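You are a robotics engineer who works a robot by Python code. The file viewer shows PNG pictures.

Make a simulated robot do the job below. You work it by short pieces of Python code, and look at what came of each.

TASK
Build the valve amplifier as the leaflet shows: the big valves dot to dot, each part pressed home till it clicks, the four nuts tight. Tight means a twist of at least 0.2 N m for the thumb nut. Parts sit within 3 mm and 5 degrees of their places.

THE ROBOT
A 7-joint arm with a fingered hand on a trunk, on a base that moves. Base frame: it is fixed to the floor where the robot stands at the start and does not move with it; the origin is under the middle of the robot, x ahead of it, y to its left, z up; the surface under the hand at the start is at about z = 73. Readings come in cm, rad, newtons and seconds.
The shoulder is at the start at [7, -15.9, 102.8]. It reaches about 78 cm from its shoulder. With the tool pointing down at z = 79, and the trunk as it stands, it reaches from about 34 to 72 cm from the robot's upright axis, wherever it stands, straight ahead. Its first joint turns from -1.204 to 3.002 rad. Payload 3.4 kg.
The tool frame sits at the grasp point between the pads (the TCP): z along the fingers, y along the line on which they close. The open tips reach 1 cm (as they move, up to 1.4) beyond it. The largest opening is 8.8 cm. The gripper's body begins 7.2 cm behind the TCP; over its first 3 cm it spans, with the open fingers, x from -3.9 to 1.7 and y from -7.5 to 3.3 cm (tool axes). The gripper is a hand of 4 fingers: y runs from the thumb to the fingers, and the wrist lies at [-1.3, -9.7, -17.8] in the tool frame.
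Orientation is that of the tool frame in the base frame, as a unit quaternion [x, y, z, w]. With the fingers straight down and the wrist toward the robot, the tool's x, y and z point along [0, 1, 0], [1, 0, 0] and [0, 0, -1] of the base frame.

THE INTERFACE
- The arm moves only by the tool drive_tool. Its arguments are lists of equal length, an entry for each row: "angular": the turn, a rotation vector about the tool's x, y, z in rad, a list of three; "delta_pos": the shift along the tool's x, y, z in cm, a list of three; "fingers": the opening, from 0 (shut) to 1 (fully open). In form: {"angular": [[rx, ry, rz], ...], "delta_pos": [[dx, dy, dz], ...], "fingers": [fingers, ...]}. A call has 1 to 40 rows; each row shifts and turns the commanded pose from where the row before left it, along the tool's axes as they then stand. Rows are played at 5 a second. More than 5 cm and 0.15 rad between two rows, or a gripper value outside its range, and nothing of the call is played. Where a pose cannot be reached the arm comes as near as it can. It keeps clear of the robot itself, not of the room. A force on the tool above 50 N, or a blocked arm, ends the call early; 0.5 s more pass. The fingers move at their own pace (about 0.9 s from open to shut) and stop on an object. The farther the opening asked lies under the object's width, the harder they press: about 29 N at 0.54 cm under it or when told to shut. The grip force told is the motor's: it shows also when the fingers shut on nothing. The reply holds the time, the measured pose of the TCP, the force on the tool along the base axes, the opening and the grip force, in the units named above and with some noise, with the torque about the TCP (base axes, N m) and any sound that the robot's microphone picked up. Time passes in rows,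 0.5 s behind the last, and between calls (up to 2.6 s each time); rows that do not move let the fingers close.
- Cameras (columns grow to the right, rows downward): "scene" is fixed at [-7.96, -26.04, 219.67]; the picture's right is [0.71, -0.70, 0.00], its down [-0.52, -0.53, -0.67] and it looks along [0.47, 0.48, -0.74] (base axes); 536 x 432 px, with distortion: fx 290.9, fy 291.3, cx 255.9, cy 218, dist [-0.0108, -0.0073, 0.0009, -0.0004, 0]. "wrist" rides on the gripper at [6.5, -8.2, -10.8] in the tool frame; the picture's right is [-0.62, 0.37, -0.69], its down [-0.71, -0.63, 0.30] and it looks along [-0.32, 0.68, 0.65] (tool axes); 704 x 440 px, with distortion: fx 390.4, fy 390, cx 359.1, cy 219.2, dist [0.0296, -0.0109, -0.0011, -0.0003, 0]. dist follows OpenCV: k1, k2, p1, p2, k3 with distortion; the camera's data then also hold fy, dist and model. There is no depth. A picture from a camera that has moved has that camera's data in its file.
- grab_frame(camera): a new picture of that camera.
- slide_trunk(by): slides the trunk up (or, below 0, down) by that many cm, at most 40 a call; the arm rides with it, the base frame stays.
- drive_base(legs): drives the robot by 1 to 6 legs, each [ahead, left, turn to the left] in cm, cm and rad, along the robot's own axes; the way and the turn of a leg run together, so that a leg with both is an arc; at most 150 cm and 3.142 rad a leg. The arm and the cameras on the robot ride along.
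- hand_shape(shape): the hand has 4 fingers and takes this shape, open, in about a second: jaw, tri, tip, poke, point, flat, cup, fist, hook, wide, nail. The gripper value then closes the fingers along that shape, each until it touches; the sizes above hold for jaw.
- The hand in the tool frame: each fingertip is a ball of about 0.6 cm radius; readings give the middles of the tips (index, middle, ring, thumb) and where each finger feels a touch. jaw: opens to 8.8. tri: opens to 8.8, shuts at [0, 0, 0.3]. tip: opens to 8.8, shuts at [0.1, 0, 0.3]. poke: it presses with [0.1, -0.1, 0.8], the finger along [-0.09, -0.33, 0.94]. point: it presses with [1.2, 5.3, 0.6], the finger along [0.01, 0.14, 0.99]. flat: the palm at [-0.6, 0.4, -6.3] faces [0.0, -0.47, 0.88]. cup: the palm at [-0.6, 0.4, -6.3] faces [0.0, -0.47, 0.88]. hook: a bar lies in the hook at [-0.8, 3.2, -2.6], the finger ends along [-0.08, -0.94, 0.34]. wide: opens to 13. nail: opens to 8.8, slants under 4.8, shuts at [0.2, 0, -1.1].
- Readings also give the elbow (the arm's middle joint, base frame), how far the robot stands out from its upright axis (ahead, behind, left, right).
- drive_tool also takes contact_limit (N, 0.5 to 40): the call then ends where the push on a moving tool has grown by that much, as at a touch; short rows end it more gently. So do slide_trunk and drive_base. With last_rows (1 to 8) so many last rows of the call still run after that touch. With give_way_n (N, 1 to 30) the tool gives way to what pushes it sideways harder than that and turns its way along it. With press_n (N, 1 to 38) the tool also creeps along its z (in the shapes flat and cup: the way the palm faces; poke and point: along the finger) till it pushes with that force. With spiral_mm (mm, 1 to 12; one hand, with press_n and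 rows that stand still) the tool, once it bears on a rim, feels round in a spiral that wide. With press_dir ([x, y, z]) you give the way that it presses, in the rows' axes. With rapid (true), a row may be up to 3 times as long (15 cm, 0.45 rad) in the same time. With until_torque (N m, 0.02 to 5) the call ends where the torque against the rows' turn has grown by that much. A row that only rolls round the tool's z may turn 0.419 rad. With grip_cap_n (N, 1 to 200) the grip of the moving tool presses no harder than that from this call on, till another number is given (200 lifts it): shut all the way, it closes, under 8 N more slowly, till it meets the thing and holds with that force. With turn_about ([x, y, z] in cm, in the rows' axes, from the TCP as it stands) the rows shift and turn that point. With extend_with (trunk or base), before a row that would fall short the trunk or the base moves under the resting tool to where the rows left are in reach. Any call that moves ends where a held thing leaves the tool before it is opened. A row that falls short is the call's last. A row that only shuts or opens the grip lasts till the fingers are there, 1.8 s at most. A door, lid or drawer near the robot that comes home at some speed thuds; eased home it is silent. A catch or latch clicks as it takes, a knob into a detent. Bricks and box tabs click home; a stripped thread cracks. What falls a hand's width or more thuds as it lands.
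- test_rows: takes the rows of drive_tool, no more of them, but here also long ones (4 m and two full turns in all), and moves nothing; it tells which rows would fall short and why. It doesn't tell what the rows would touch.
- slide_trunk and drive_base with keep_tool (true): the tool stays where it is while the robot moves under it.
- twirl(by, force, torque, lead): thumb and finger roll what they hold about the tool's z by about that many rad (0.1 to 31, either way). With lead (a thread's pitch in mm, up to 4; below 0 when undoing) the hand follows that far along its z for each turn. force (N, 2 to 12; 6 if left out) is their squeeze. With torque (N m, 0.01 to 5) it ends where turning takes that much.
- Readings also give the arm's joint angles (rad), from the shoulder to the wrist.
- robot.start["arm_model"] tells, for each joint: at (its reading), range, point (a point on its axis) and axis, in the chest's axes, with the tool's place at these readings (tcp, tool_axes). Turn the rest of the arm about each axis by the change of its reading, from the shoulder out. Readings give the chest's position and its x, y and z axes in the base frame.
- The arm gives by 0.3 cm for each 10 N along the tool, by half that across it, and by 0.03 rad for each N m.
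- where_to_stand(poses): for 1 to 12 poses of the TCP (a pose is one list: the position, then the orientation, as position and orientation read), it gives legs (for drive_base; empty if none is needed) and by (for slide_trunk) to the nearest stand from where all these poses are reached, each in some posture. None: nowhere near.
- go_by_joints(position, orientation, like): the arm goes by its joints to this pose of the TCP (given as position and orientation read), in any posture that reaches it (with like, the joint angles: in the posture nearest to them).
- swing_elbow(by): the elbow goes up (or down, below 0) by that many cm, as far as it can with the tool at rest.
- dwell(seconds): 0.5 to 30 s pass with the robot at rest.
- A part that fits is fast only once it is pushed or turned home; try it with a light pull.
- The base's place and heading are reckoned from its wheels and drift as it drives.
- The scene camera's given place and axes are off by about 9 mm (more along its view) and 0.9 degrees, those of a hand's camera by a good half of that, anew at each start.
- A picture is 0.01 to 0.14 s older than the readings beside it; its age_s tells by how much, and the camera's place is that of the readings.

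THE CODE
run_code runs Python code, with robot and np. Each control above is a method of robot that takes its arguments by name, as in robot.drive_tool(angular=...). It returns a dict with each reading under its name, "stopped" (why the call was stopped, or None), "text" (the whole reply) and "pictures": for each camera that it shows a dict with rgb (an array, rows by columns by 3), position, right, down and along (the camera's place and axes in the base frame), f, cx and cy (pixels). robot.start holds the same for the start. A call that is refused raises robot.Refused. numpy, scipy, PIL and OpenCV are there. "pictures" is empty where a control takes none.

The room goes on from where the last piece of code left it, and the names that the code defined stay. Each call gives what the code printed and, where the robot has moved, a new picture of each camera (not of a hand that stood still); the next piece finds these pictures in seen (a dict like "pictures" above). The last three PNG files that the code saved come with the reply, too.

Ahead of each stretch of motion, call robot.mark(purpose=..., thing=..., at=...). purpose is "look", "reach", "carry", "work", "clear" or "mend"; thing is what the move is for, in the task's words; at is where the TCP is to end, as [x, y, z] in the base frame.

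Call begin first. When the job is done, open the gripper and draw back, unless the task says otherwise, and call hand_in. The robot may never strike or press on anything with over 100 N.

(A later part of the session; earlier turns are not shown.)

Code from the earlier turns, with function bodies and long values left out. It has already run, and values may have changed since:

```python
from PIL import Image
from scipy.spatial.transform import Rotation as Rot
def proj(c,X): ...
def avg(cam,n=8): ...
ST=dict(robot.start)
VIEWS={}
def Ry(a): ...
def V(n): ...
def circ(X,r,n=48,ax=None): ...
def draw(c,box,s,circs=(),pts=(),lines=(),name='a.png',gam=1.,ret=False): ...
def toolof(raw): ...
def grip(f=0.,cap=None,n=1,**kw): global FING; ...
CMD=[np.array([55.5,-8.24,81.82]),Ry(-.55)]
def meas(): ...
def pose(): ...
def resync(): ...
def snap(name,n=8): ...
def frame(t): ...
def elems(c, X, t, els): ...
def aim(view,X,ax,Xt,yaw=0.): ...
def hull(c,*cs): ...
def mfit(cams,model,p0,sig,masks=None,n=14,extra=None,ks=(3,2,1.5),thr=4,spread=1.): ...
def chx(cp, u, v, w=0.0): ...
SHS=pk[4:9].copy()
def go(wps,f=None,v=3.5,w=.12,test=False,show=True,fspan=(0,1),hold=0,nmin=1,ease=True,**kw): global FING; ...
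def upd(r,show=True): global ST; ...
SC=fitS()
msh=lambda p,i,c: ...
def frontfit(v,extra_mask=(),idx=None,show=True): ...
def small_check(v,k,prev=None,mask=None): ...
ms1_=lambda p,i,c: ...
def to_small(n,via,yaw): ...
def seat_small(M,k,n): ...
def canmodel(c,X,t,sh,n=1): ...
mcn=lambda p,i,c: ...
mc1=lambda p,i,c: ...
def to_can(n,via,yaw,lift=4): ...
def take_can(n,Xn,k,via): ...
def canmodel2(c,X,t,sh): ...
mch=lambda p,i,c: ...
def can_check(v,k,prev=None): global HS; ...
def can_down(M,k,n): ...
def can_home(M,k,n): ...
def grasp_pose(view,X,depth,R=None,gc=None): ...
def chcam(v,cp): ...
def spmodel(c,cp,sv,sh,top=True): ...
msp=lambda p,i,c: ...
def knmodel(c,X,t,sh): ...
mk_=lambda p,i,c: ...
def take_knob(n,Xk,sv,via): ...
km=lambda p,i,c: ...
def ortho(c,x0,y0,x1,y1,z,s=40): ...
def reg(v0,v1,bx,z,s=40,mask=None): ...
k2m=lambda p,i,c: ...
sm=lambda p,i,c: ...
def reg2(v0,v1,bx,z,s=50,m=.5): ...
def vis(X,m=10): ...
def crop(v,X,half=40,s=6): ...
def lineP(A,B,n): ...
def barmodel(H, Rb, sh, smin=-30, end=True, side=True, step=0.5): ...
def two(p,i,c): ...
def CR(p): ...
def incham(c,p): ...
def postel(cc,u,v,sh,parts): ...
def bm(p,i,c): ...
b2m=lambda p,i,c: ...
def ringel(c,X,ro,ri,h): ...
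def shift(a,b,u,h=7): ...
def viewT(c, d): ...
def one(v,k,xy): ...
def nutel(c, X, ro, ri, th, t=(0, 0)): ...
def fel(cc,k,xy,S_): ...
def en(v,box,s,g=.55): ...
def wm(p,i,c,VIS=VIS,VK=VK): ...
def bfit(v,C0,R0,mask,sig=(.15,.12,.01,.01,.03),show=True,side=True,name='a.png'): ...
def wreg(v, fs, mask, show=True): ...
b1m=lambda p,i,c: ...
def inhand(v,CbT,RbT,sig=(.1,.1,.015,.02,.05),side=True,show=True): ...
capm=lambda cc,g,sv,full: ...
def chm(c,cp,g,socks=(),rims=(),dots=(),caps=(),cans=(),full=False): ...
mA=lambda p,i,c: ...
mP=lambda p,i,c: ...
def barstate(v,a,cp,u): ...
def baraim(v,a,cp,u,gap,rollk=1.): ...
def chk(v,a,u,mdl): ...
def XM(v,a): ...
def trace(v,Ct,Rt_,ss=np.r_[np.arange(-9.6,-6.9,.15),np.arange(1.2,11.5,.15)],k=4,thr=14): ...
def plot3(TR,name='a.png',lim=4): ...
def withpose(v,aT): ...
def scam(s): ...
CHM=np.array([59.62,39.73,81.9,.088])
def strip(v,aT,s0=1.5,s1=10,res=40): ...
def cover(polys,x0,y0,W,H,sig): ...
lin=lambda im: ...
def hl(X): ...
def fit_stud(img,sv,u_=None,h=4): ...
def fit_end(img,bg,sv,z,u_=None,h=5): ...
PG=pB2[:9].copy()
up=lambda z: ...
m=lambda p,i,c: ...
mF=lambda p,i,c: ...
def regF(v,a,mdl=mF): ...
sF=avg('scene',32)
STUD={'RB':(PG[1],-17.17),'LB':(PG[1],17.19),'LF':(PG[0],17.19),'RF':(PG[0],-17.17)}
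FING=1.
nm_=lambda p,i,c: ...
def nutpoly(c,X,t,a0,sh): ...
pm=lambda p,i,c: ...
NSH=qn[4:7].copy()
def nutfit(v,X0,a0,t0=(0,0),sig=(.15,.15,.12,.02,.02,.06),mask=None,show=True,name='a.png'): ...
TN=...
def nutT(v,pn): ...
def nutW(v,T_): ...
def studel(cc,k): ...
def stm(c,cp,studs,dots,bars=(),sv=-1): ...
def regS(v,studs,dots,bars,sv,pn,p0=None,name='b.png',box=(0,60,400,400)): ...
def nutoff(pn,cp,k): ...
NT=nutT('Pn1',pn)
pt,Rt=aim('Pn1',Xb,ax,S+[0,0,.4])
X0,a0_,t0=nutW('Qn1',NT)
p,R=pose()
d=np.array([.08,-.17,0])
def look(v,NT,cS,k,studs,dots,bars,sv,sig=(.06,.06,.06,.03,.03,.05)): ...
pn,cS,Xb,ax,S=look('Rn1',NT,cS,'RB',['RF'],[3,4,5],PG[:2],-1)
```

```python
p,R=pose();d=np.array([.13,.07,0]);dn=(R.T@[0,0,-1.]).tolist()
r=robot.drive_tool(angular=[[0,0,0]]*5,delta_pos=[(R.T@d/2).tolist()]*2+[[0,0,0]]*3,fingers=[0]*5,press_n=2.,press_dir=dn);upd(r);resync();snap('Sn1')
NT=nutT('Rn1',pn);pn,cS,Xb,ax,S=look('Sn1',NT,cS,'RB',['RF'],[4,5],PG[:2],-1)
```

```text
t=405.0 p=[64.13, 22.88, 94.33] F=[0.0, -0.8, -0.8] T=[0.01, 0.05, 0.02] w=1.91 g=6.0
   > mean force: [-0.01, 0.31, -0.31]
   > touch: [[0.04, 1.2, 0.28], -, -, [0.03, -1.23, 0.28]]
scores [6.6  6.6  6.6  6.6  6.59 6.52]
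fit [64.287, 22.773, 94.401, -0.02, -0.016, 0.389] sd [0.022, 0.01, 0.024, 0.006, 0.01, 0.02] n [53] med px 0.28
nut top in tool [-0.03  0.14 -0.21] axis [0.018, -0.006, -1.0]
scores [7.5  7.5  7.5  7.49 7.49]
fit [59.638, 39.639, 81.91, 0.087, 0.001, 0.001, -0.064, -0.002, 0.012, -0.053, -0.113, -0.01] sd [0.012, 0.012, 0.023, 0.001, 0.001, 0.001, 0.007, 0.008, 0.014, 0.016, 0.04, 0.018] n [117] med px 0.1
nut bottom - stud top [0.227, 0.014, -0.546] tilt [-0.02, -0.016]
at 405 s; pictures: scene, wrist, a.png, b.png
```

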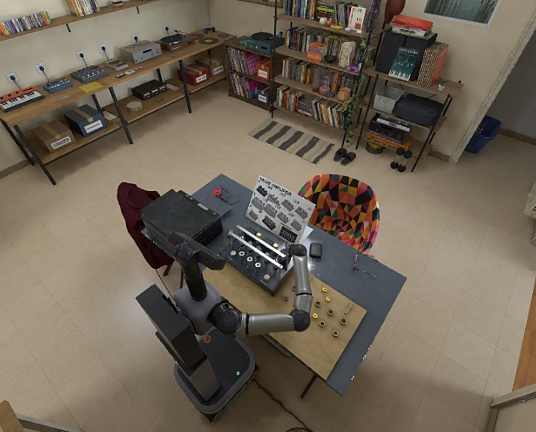

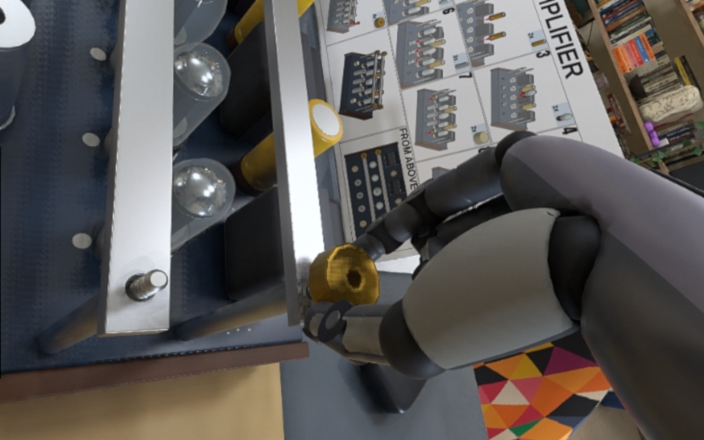

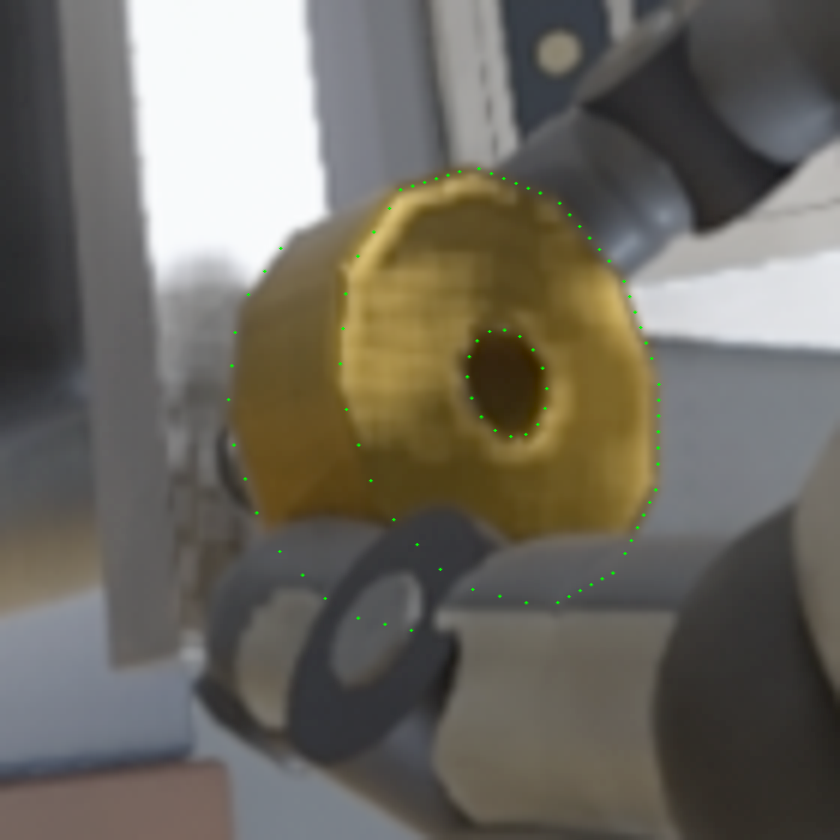

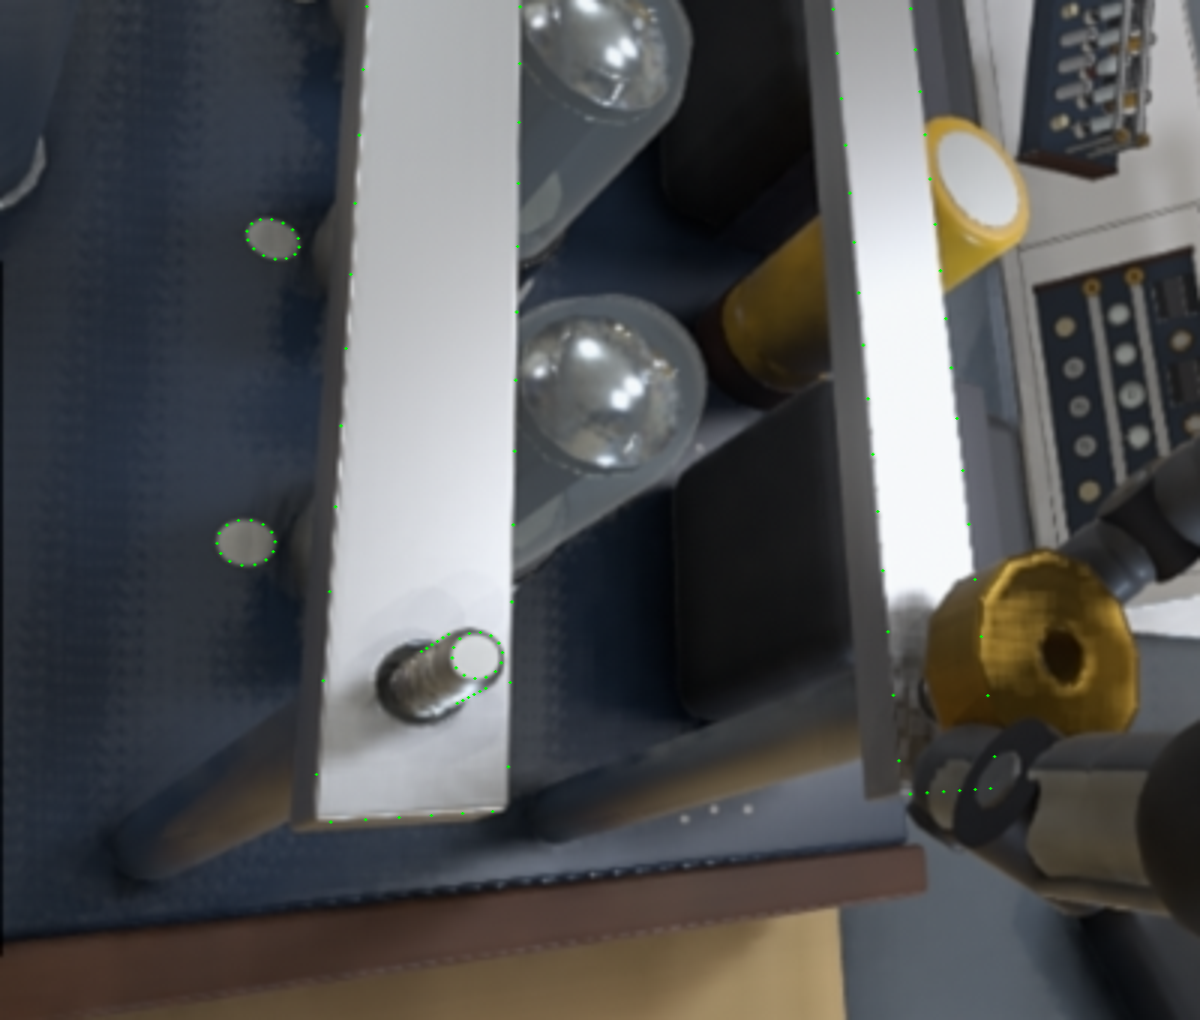

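```python
NSH=NSH*.98
p,R=pose();go([(p-[0,0,.9],R)],v=.12,ease=False,contact_limit=2.2);snap('Tn1')
NT=nutT('Sn1',pn);NT=(NT[0]+[.12,-.16,-.2],NT[1],NT[2]);pn,cS,Xb,ax,S=look('Tn1',NT,cS,'RB',['RF'],[4,5],PG[:2],-1);print(ST['text'])
```

```text
t=407.2 p=[64.11, 22.64, 93.77] F=[0.2, 2.0, 1.3] T=[-0.01, 0.03, -0.05] w=1.91 g=6.3
   > touch: [[-0.04, 1.31, 0.35], -, -, [-0.1, -1.22, 0.33]]
   > stopped in row 8: the force on the tool changed by as much as was asked
   err [-0.02 -0.24  0.34] [ 0. -0.  0.] q [1.679, 0.883, 1.702, 1.67, -1.382, -1.121, -0.141]
   (resynced)
scores [6.53 6.53 6.53 6.53 6.53 6.53]
fit [64.049, 22.978, 94.184, 0.006, -0.016, 0.39] sd [0.022, 0.01, 0.023, 0.005, 0.009, 0.019] n [55] med px 0.26
nut top in tool [ 0.08  0.02 -0.42] axis [-0.005, 0.008, -1.0]
scores [7.36 7.36 7.36 7.36 7.36]
fit [59.553, 39.813, 81.942, 0.088, -0.001, 0.002, -0.052, -0.001, -0.01, -0.043, -0.113, -0.021] sd [0.012, 0.011, 0.023, 0.001, 0.001, 0.001, 0.007, 0.007, 0.014, 0.017, 0.04, 0.019] n [112] med px 0.12
nut bottom - stud top [0.018, 0.018, -0.824] tilt [0.006, -0.016]
clock: 407.2
position: [64.11, 22.64, 93.77]
orientation: [0.311, 0.95, 0.01, -0.001]
contact_force: [0.2, 2.0, 1.3]
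wrist_torque: [-0.01, 0.03, -0.05]
width: 1.91
grasp_force: 6.3
shape: tip
fingertips: [[0.03, 1.65, 0.22], [-0.77, -0.17, -4.93], [-2.15, -0.33, -5.59], [0.02, -1.62, 0.26]]
touch: [[-0.04, 1.31, 0.35], -, -, [-0.1, -1.22, 0.33]]
joint angles: [1.679, 0.883, 1.702, 1.67, -1.382, -1.121, -0.141]
elbow: [37.59, -4.91, 105.11]
joints allow a turn about the tool's z of: [3.316, -1.571]
trunk travel left (down, up): [-65.0, 19.0]
robot x, y, heading: [10.55, 30.86, 0.003]
stands out: [58.3, 25.1, 26.0, 42.6]
chest position: [10.49, 30.72, 102.74]
chest axes: [[1.0, 0.0062, -0.0006], [-0.0062, 1.0, 0.001], [0.0006, -0.001, 1.0]]
stopped in row 8: the force on the tool changed by as much as was asked; the commanded pose now lies on the row's line, as far along as the tool got
at 407 s; pictures: scene, wrist, a.png, b.png
```

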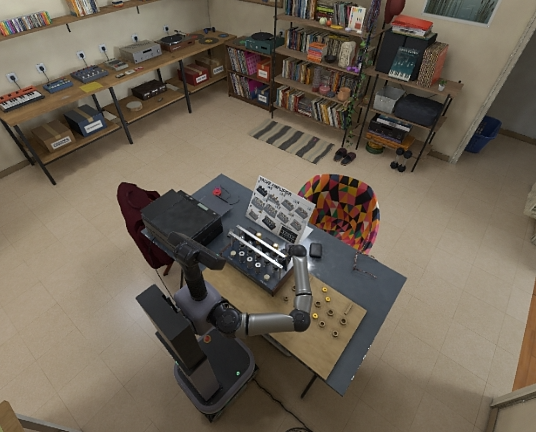

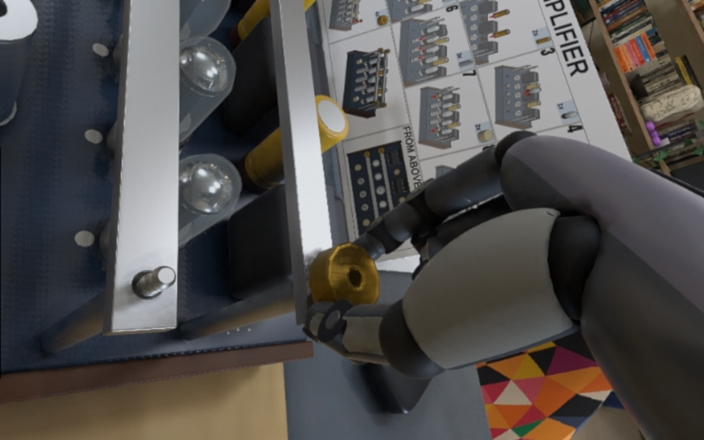

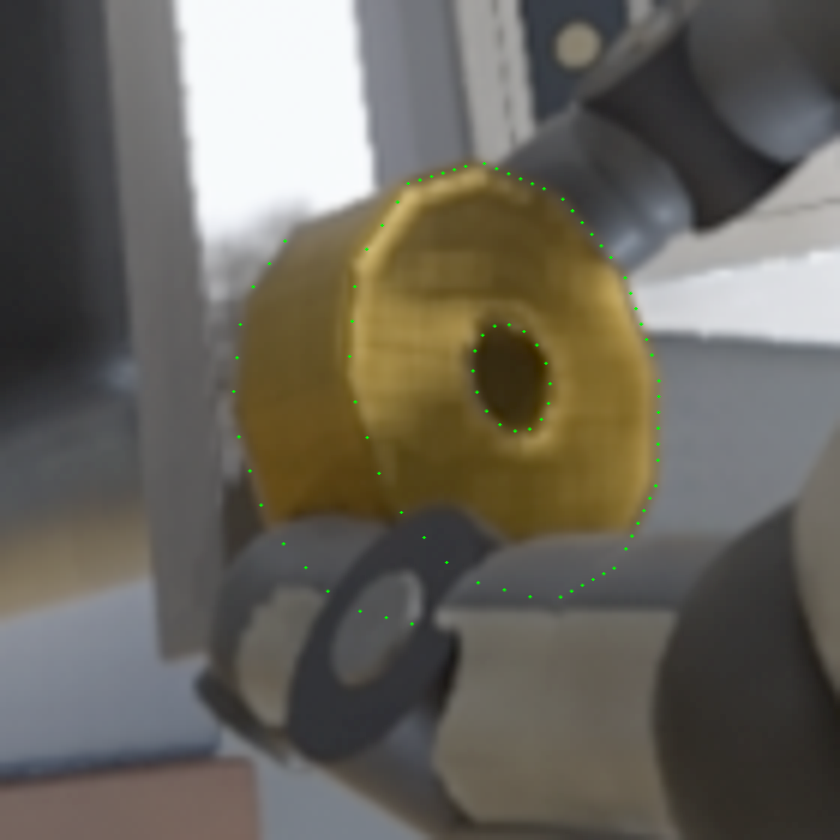

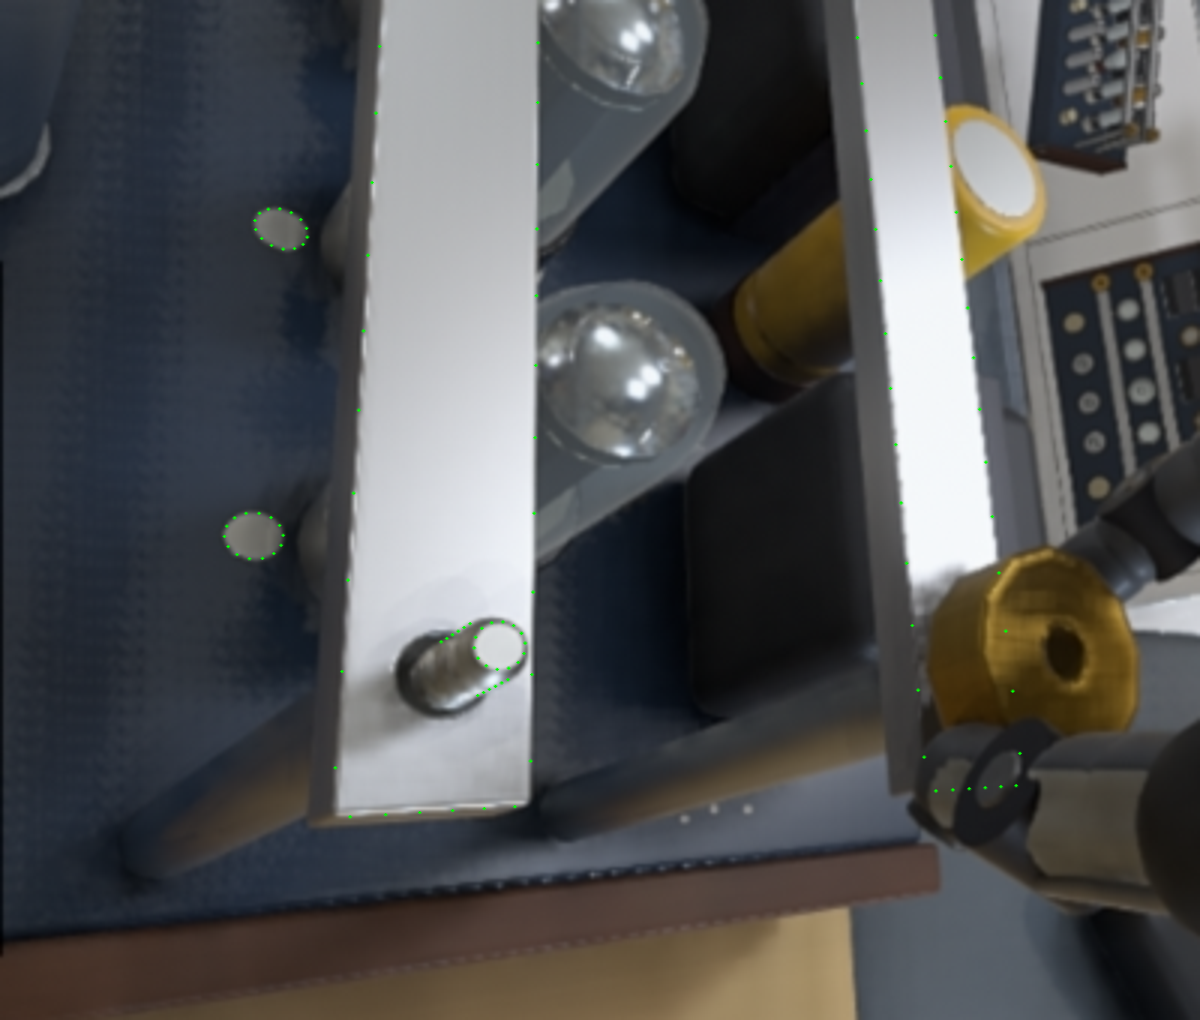

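```python
r=robot.twirl(by=31,force=6,torque=.3,lead=1.0);upd(r);resync();print(r['text']);snap('Wn1')
```

```text
t=466.6 p=[64.09, 22.8, 93.56] F=[0.4, -0.4, 0.2] T=[0.01, -0.01, 0.0] w=2.78 g=0.1
   > fingers rolled: 21.415
   > strokes: 30
clock: 466.6
position: [64.09, 22.8, 93.56]
orientation: [0.311, 0.95, 0.01, -0.001]
contact_force: [0.4, -0.4, 0.2]
wrist_torque: [0.01, -0.01, 0.0]
width: 2.78
grasp_force: 0.1
shape: tip
fingertips: [[0.02, 2.13, 0.31], [-0.67, -0.22, -4.42], [-2.1, -0.39, -5.06], [0.04, -2.07, 0.35]]
joint angles: [1.674, 0.885, 1.696, 1.672, -1.386, -1.112, -0.143]
elbow: [37.53, -4.68, 105.1]
trunk travel left (down, up): [-65.0, 19.0]
robot x, y, heading: [10.54, 30.86, 0.003]
stands out: [58.3, 25.1, 26.0, 42.7]
chest position: [10.5, 30.7, 102.74]
chest axes: [[1.0, 0.0062, -0.0007], [-0.0062, 1.0, 0.0013], [0.0007, -0.0013, 1.0]]
fingers rolled: 21.415
strokes: 30
at 467 s; pictures: scene, wrist
```

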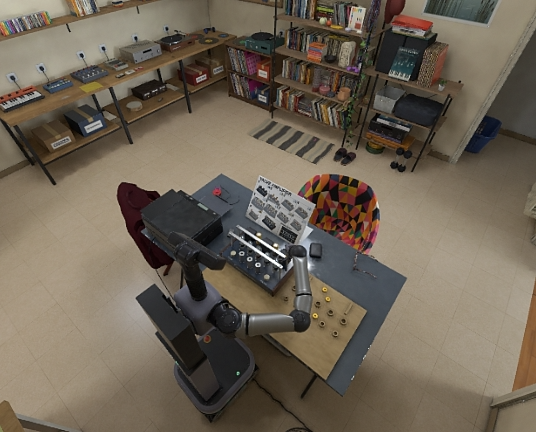

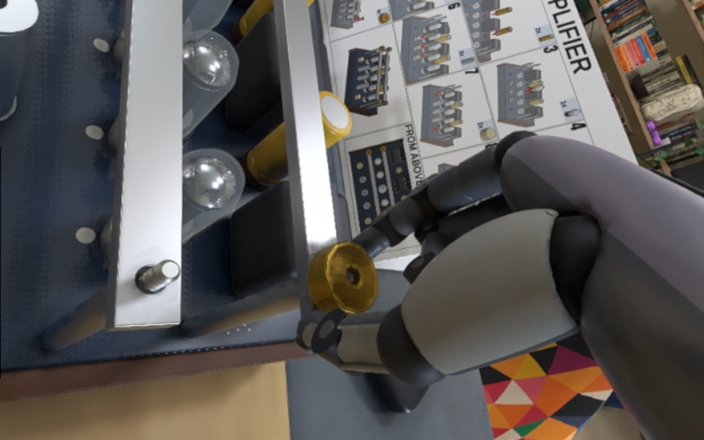

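```python
TNs=TN;TNo=[np.array([[292,340],[298,320],[314,310],[345,313],[385,312],[410,285],[420,400],[288,400]],float),np.array([[350,243],[365,222],[395,222],[388,250],[368,258]],float)];TN=TNo
NT=nutT('Tn1',pn);pn,cS,Xb,ax,S=look('Wn1',NT,cS,'RB',['RF'],[4,5],PG[:2],-1,sig=(.06,.06,.1,.02,.02,.3))
```

```text
scores [6.37 6.37 6.37 6.36 6.33 6.32]
fit [64.087, 22.882, 93.694, -0.005, -0.006, 0.374] sd [0.021, 0.008, 0.022, 0.005, 0.007, 0.018] n [73] med px 0.21
nut top in tool [ 0.12  0.07 -0.33] axis [0.011, 0.011, -1.0]
scores [7.51 7.51 7.51 7.51 7.51]
fit [59.591, 39.758, 81.928, 0.086, 0.001, 0.001, -0.058, -0.006, 0.009, -0.042, -0.113, -0.013] sd [0.012, 0.012, 0.022, 0.001, 0.001, 0.001, 0.007, 0.008, 0.014, 0.018, 0.04, 0.019] n [110] med px 0.13
nut bottom - stud top [0.072, -0.008, -1.274] tilt [-0.005, -0.006]
at 467 s; pictures: a.png, b.png
```

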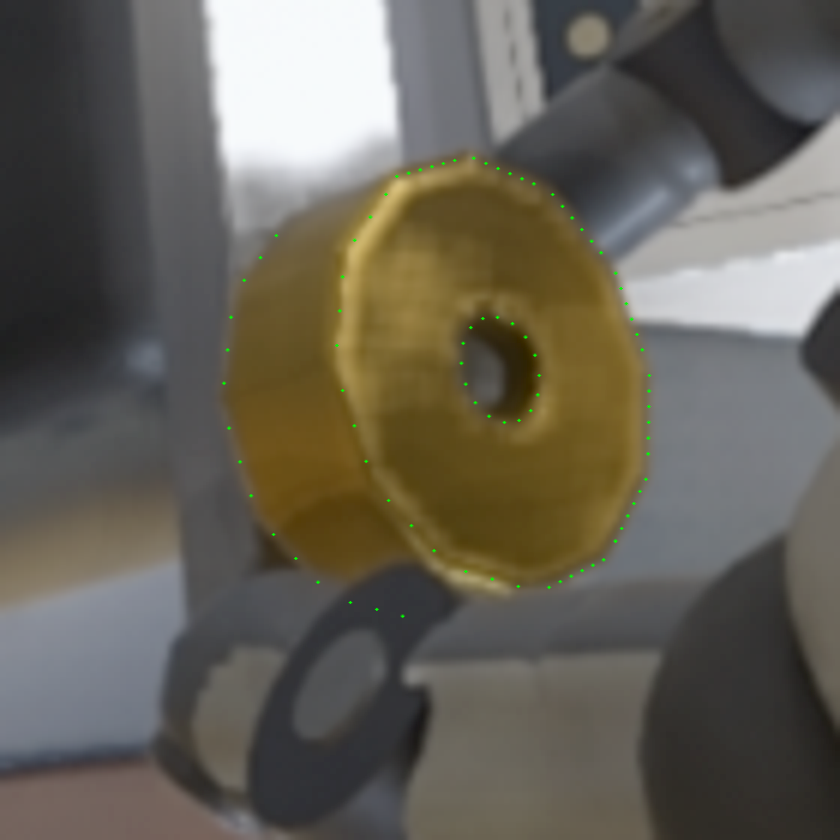

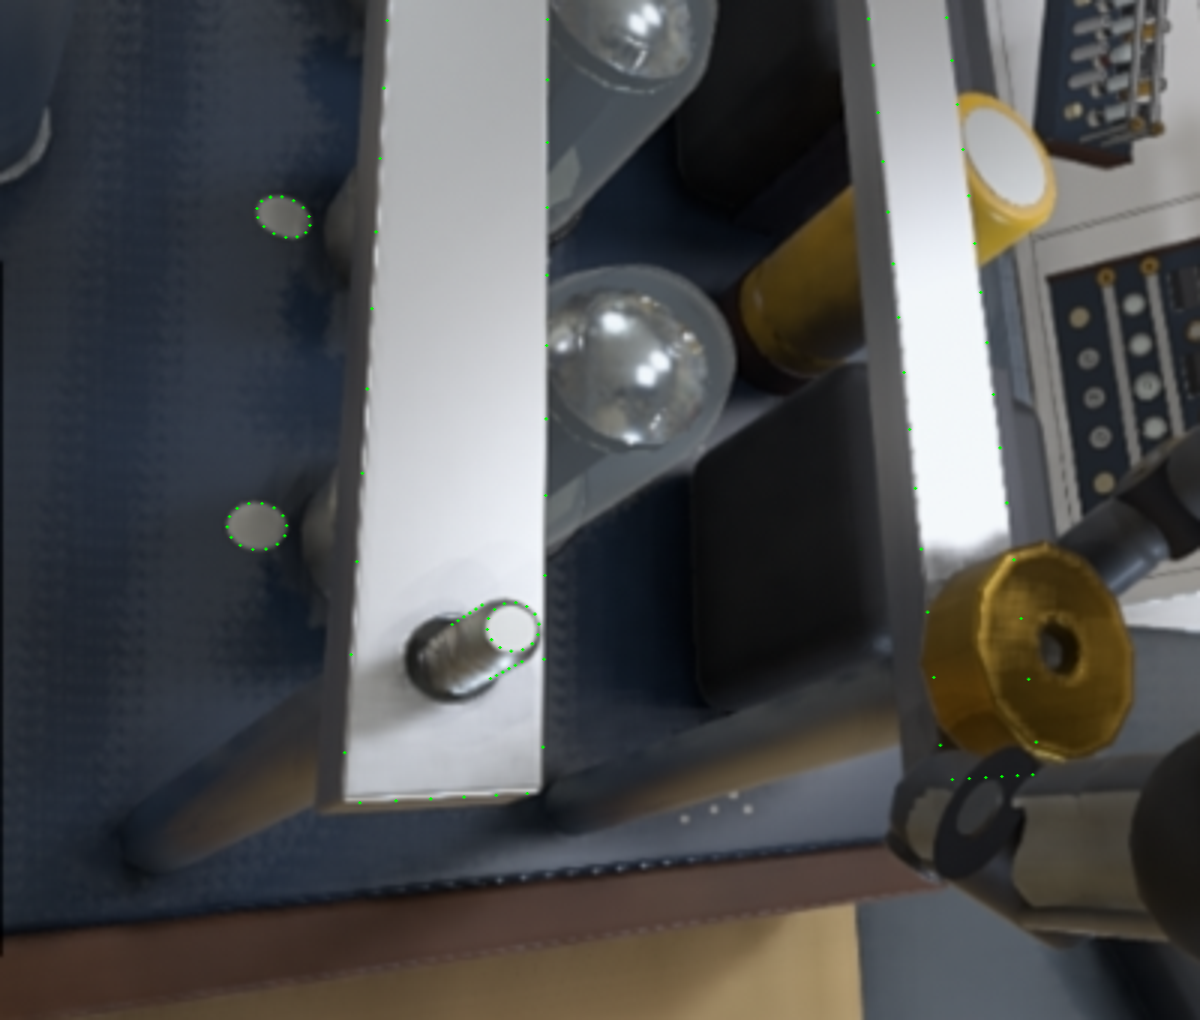

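```python
r=robot.twirl(by=6,force=6,torque=.3,lead=1.0);upd(r);resync();print(r['text']);snap('Xn1')
NT=nutT('Wn1',pn);pn,cS,Xb,ax,S=look('Xn1',NT,cS,'RB',['RF'],[4,5],PG[:2],-1,sig=(.06,.06,.1,.02,.02,.3))
```

```text
t=507.3 p=[61.97, 21.17, 93.68] F=[0.4, -0.3, 0.0] T=[0.0, 0.02, 0.02] w=0.0 g=8.8
   > mean force: [-0.08, 0.02, -0.16]
   > fingers rolled: 4.014
   > strokes: 4
   > stopped: the grip shut on nothing
clock: 507.3
position: [61.97, 21.17, 93.68]
orientation: [0.916, 0.401, 0.024, 0.007]
contact_force: [0.4, -0.3, 0.0]
mean force: [-0.08, 0.02, -0.16]
wrist_torque: [0.0, 0.02, 0.02]
width: 0.0
grasp_force: 8.8
shape: tip
fingertips: [[0.19, 0.16, 0.3], [-0.79, -0.17, -4.87], [-2.16, -0.39, -5.47], [-0.3, -0.41, 0.16]]
joint angles: [2.45, 0.426, 0.796, 1.885, -1.552, -1.297, 1.991]
elbow: [35.89, 5.52, 121.77]
trunk travel left (down, up): [-65.1, 18.9]
robot x, y, heading: [10.55, 30.86, 0.003]
stands out: [54.6, 25.1, 26.0, 32.8]
chest position: [10.59, 30.86, 102.88]
chest axes: [[1.0, 0.0062, -0.0006], [-0.0062, 1.0, 0.0009], [0.0006, -0.0009, 1.0]]
fingers rolled: 4.014
strokes: 4
stopped: the grip shut on nothing
scores [3.   3.   2.97 2.8  2.79 2.77]
fit [61.935, 21.252, 94.137, -0.033, 0.001, -1.534] sd [0.011, 0.03, 0.03, 0.011, 0.008, 0.034] n [34] med px 0.57
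nut top in tool [ 0.   -0.03 -0.34] axis [0.018, 0.007, -1.0]
scores [3.88 3.88 3.78 3.7  3.49]
fit [59.634, 39.719, 81.971, 0.087, 0.002, 0.003, -0.073, -0.007, 0.002, -0.011, -0.064, 0.02] sd [0.018, 0.014, 0.02, 0.001, 0.001, 0.001, 0.01, 0.018, 0.024, 0.015, 0.02, 0.019] n [59] med px 0.35
nut bottom - stud top [-2.12, -1.603, -0.85] tilt [-0.033, 0.001]
at 507 s; pictures: scene, wrist, a.png, b.png
```

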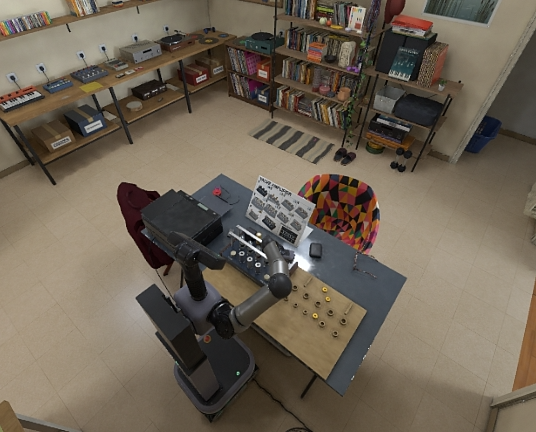

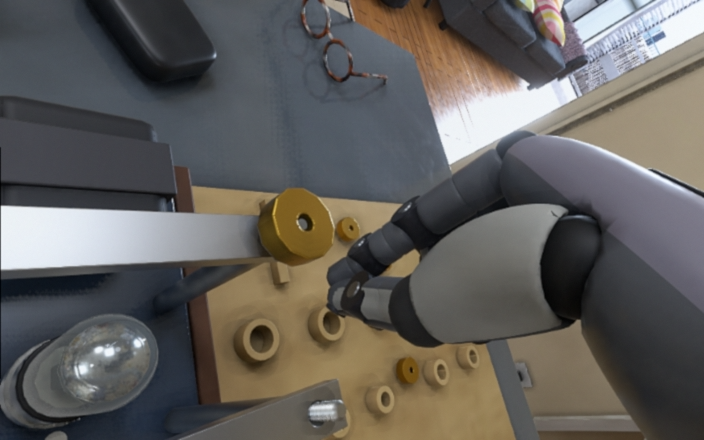

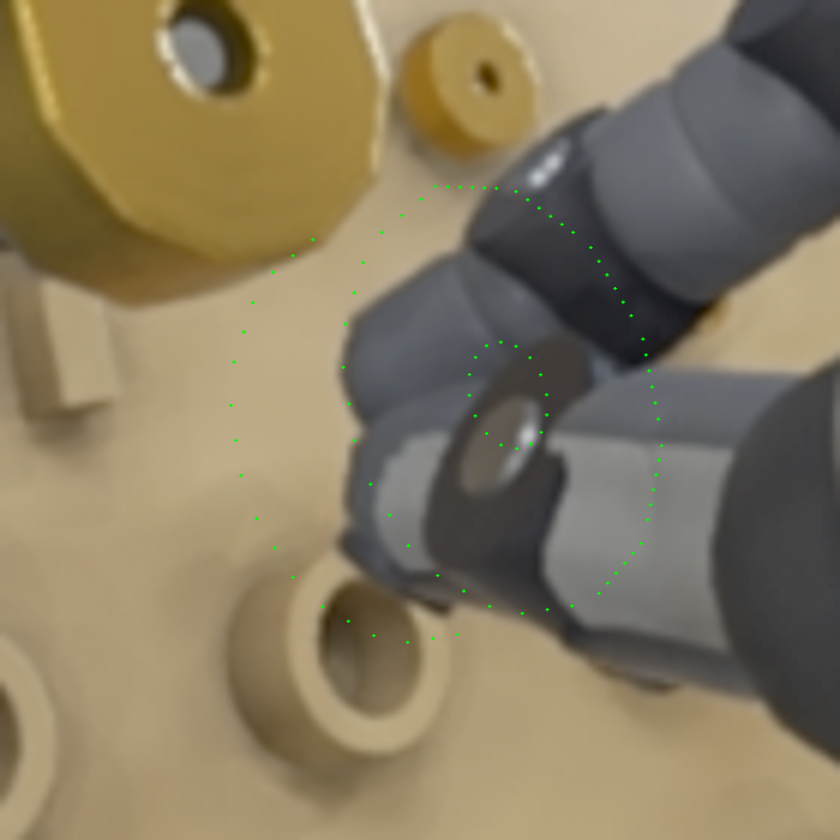

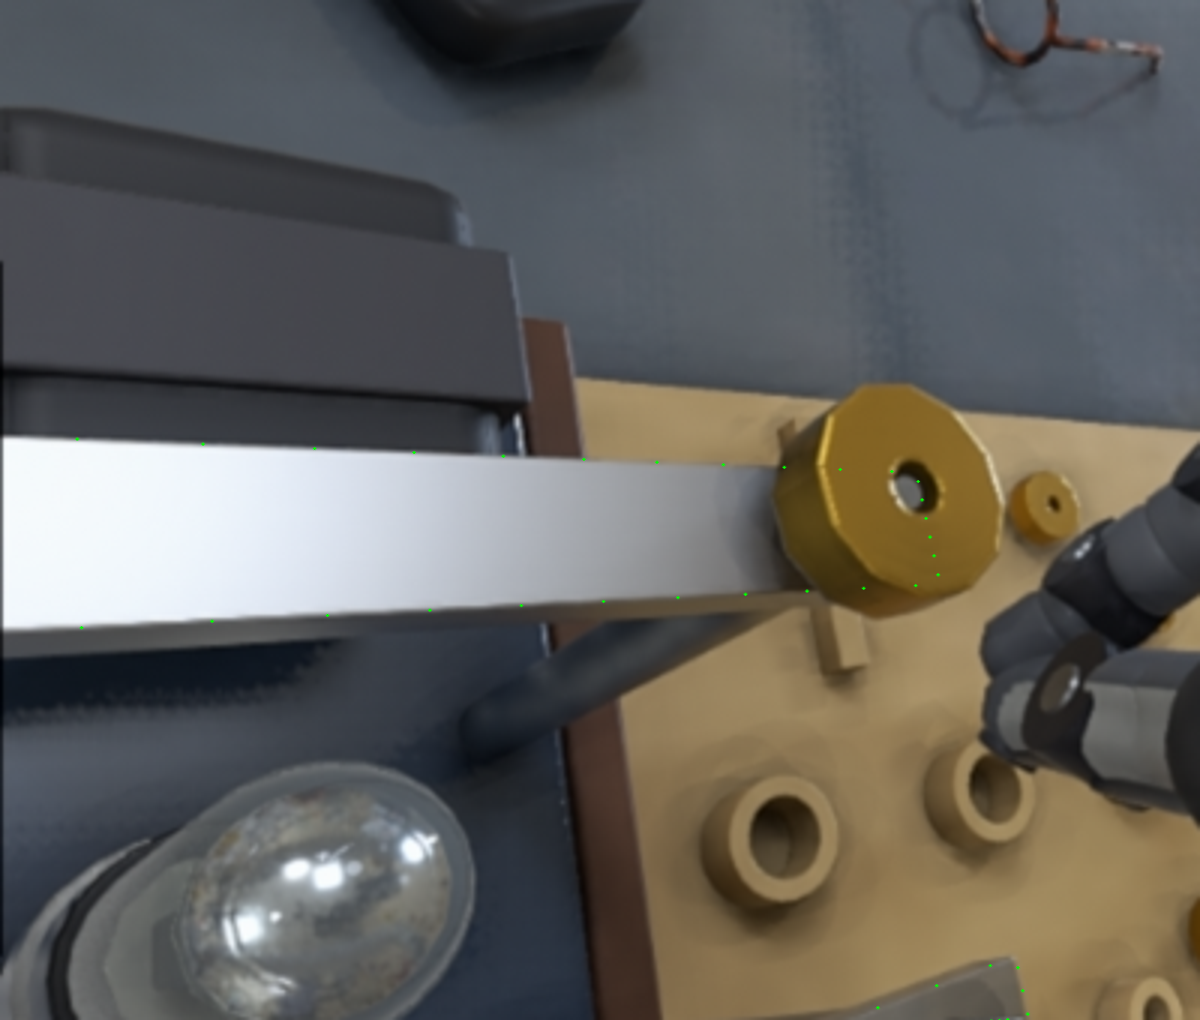

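```python
c=V('Xn1');m=lambda p,i,c:nutpoly(c,p[:3],p[3:5],p[5],NSH)
X=chx(CHM,*STUD['RB'],PG[5]+.22);pn=mfit([c],m,np.r_[X,0,0,.2],[.2,.2,.12,.005,.005,.2],n=8)
draw(c,(240,170,360,290),6,[m(pn,0,c)[0]],gam=.8)
sG=avg('scene',16)
for nm,X in [('can',chx(CHM,-7.4,5.79,5.6)),('knobL',chx(CHM,-7.8,12.18,.5)),('barL',chx(CHM,2.96,17.18,10.4))]:
    u=proj(SC,X);d,cc=shift(sF['rgb'],sG['rgb'],u,4);print(nm,d,round(cc,3))
print(pose(),Rot.from_matrix(pose()[1]@Ry(0).T).as_rotvec())
```

```text
scores [6.58 6.56 6.55 6.53 6.51 6.42]
fit [64.092, 22.926, 93.868, -0.002, 0.001, 0.12] sd [0.011, 0.018, 0.024, 0.003, 0.003, 0.019] n [87] med px 0.52
can [-0.04 -0.02] 0.987
knobL [ 0.08 -0.06] 0.991
barL [-0.03 -0.17] 0.978
(array([61.97, 21.17, 93.68]), array([[ 0.68,  0.73,  0.05],
       [ 0.73, -0.68,  0.01],
       [ 0.04,  0.03, -1.  ]])) [ 0.02 -0.04 -0.75]
at 507 s; pictures: a.png
```

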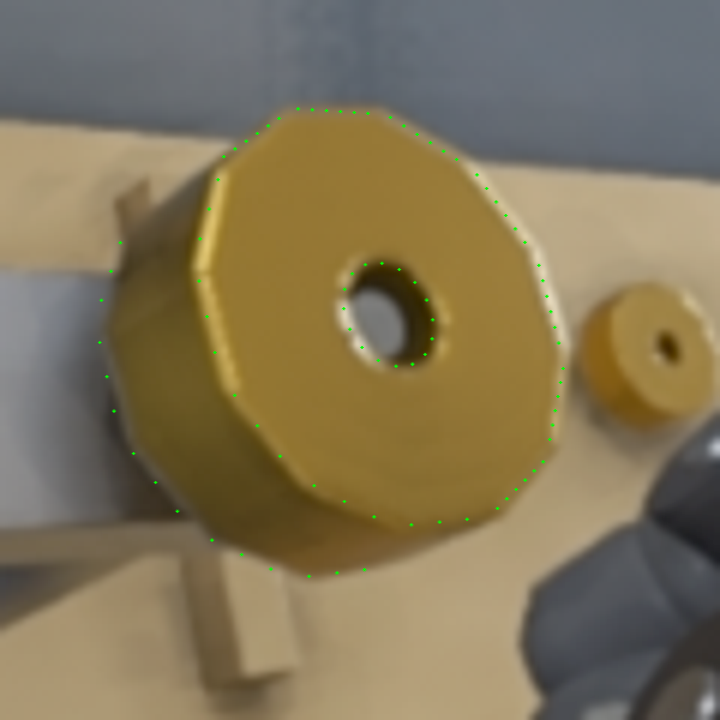

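```python
robot.mark(purpose='mend',thing='thumb nut',at=[64.1,22.85,93.7])
p,R=pose();Rn=Ry(.644);pt=np.array([64.09,22.86,93.72])-Rn@[.08,.03,0]
wp=[(p+[0,0,2.4],R),((63,22,96.5),Ry(-.1)),(pt+[0,0,2.5],Rn),(pt+[0,0,1.],Rn),(pt,Rn)]
if go(wp,test=True): go(wp,f=.43,fspan=(.2,.55),v=1.1,w=.13,hold=1);snap('Yn1')
pn=nutfit('Yn1',chx(CHM,*STUD['RB'],PG[5]+.22),.12,sig=(.2,.2,.12,.005,.005,.05),mask=[np.array([[288,345],[296,324],[312,317],[345,320],[385,318],[410,285],[420,400],[288,400]],float),np.array([[350,240],[365,222],[395,222],[385,250],[362,258]],float)])
```

```text
t=511.4 p=[64.02, 22.94, 93.74] F=[0.4, 0.5, 0.3] T=[-0.01, -0.01, -0.02] w=3.53 g=0.1
   err [-0.09  0.16  0.02] [0.1  0.21 0.13] q [2.234, 0.803, 1.002, 1.777, -1.288, -0.801, 0.243]
scores [6.04 6.04 6.03 6.02 6.01 6.  ]
fit [64.03, 22.946, 93.864, -0.002, 0.002, 0.145] sd [0.024, 0.004, 0.025, 0.003, 0.003, 0.016] n [81] med px 0.39
nut top in tool [-0.05 -0.06 -0.03] axis [0.009, -0.004, -1.0]
at 511 s; pictures: scene, wrist, a.png
```

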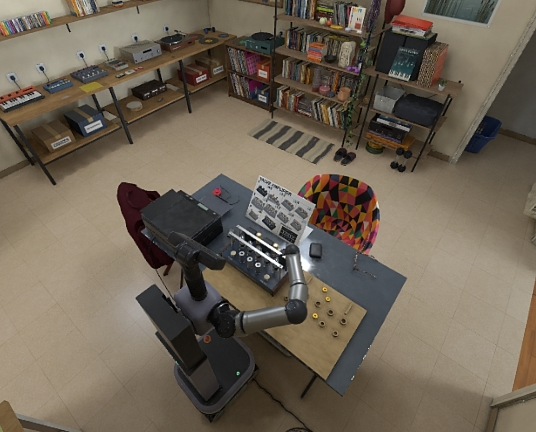

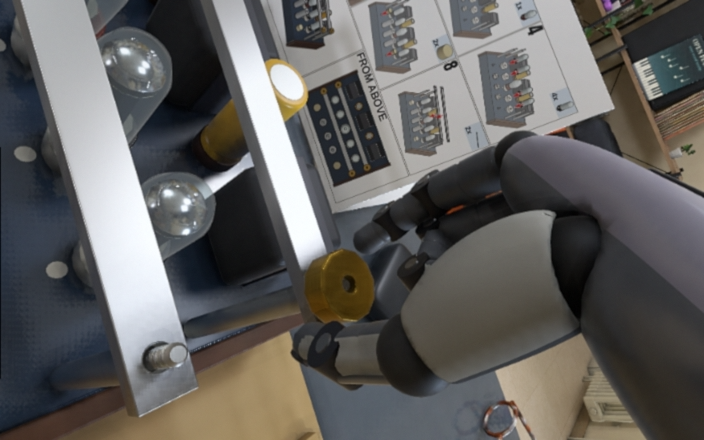

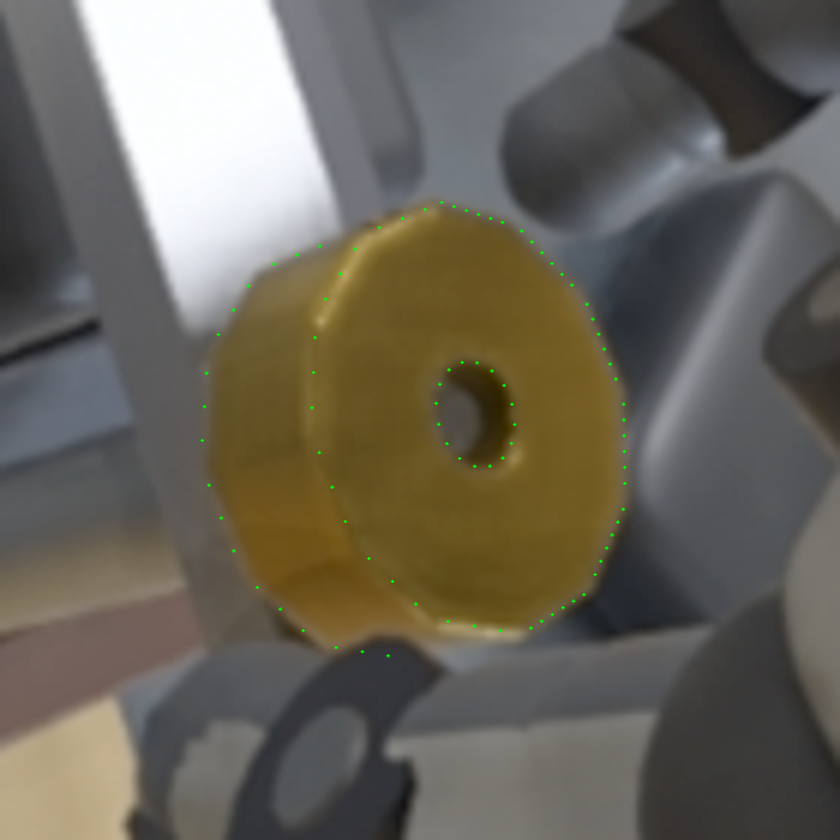

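```python
p,R=pose();d=np.array([-.12,-.09,.25])
r=robot.drive_tool(angular=[[0,0,0]]*2,delta_pos=[d.tolist(),[0,0,0]],fingers=[FING,FING]);upd(r,False);CMD[0]=p+R@d
r=grip(0,20)
if r['grasp_force']<10: r=grip(0,20)
snap('Zn1')
def twist(n,step,tq):
    r=robot.drive_tool(angular=[[0,0,step]]*n,delta_pos=[[0,0,0]]*n,fingers=[0]*n,until_torque=tq,turn_about=[.07,.03,0]);upd(r);resync()
    R=meas()[1];print('   yaw',round(np.arctan2(R[1,1],R[0,1]),3),'tips',r['fingertips'][0],r['fingertips'][3]);return r
robot.mark(purpose='work',thing='thumb nut',at=pose()[0].tolist())
r=twist(9,.04,.25);snap('Zn1b')
Image.fromarray(np.hstack([draw(V(v),(270,205,420,365),4,ret=True,gam=.7) for v in ('Zn1','Zn1b')])).save('a.png')
```

```text
t=513.8 p=[64.18, 22.72, 93.64] F=[2.5, 2.9, 0.0] T=[0.02, -0.02, 0.01] w=1.56 g=19.8
   > mean force: [1.25, 0.84, 0.09]
   > touch: [[0.02, 1.23, 0.39], -, -, [-0.01, -1.18, 0.24]]
   tips [[-0.01, 1.59, 0.43], [-0.66, -0.19, -4.55], [-2.09, -0.6, -5.1], [-0.01, -1.6, 0.2]]
t=516.7 p=[64.04, 22.82, 93.68] F=[1.8, 5.1, 0.9] T=[0.03, -0.07, 0.23] w=1.49 g=19.9
   > touch: [[0.09, 1.31, 0.37], -, -, [-0.18, -1.16, 0.21]]
   yaw 0.287 tips [0.2, 1.5, 0.44] [-0.29, -1.59, 0.19]
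at 517 s; pictures: scene, wrist, a.png
```

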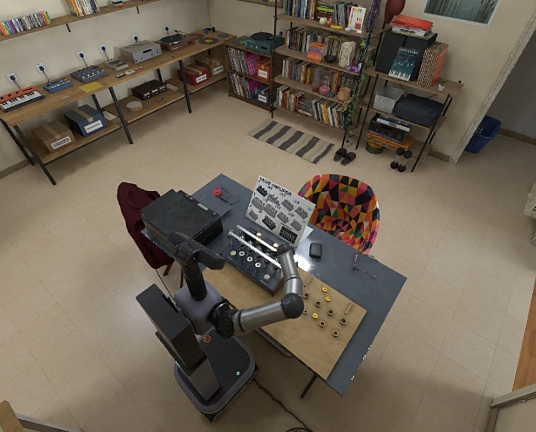

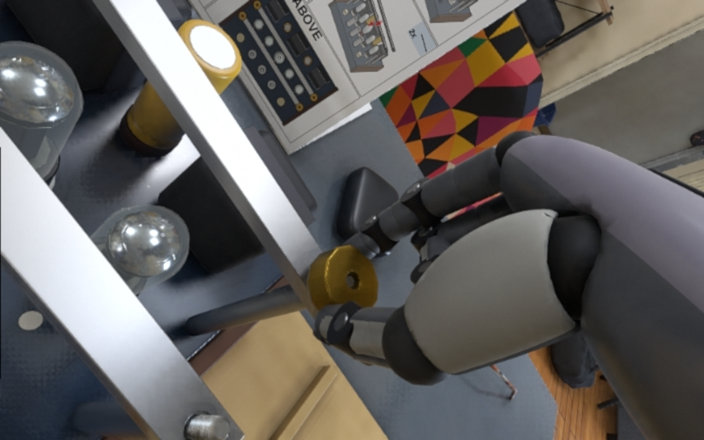

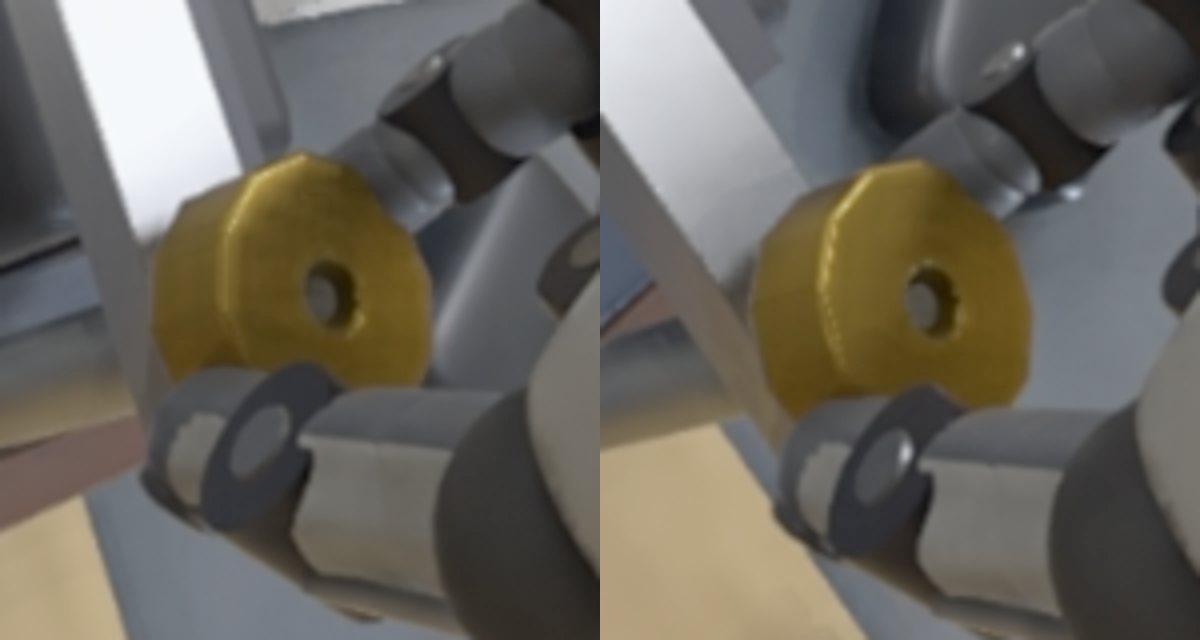

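```python
TNc=[np.array([[295,335],[303,305],[318,297],[345,294],[385,298],[410,285],[420,400],[288,400]],float),np.array([[340,240],[362,222],[395,222],[385,250],[366,258]],float)]
def nang(v,a0):
    tp,tR=toolof(VIEWS[v]);return nutfit(v,tp+tR@[.07,.0,-.25],a0,sig=(.15,.15,.12,.005,.005,.15),mask=TNc,show=False)[5]
print(nang('Zn1',.145),nang('Zn1b',.0))
p,R=pose();r=robot.drive_tool(angular=[[0,0,.035]]*4+[[0,0,0]],delta_pos=[(R.T@[.02,.04,0]).tolist()]*3+[[0,0,0]]*2,fingers=[0]*5,until_torque=.08,turn_about=[.07,.03,0]);upd(r);resync();print(r['fingertips']);snap('Zn1c');print(nang('Zn1c',-.05))
```

```text
scores [5.91 5.9  5.89 5.85 5.84 5.77]
fit [64.153, 22.875, 93.767, -0.003, 0.002, 0.19] sd [0.034, 0.006, 0.034, 0.003, 0.003, 0.027] n [51] med px 0.3
nut top in tool [ 0.07  0.04 -0.26] axis [0.009, -0.002, -1.0]
scores [6.44 6.44 6.44 6.36 6.35 6.31]
fit [64.124, 22.934, 93.845, -0.002, 0.003, 0.154] sd [0.033, 0.01, 0.033, 0.003, 0.003, 0.024] n [53] med px 0.27
nut top in tool [ 0.04 -0.02 -0.27] axis [0.008, -0.002, -1.0]
0.18964572287786138 0.15382616277837488
t=518.4 p=[64.22, 22.68, 93.56] F=[2.2, 0.5, 0.1] T=[0.06, -0.04, 0.33] w=1.5 g=20.2
   > touch: [[0.15, 1.26, 0.39], -, -, [0.03, -1.33, 0.22]]
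   > stopped in row 5: the torque grew by the amount asked; the commanded pose is now the measured one
[[0.2, 1.5, 0.44], [-0.66, -0.27, -4.93], [-2.08, -0.27, -5.44], [-0.08, -1.58, 0.22]]
scores [6.54 6.54 6.54 6.54 6.53 6.41]
fit [64.047, 22.852, 93.781, -0.003, 0.003, 0.076] sd [0.029, 0.012, 0.031, 0.003, 0.003, 0.023] n [54] med px 0.23
nut top in tool [ 0.13 -0.05 -0.24] axis [0.006, -0.006, -1.0]
0.07587149856181225
at 518 s; pictures: scene, wrist
```

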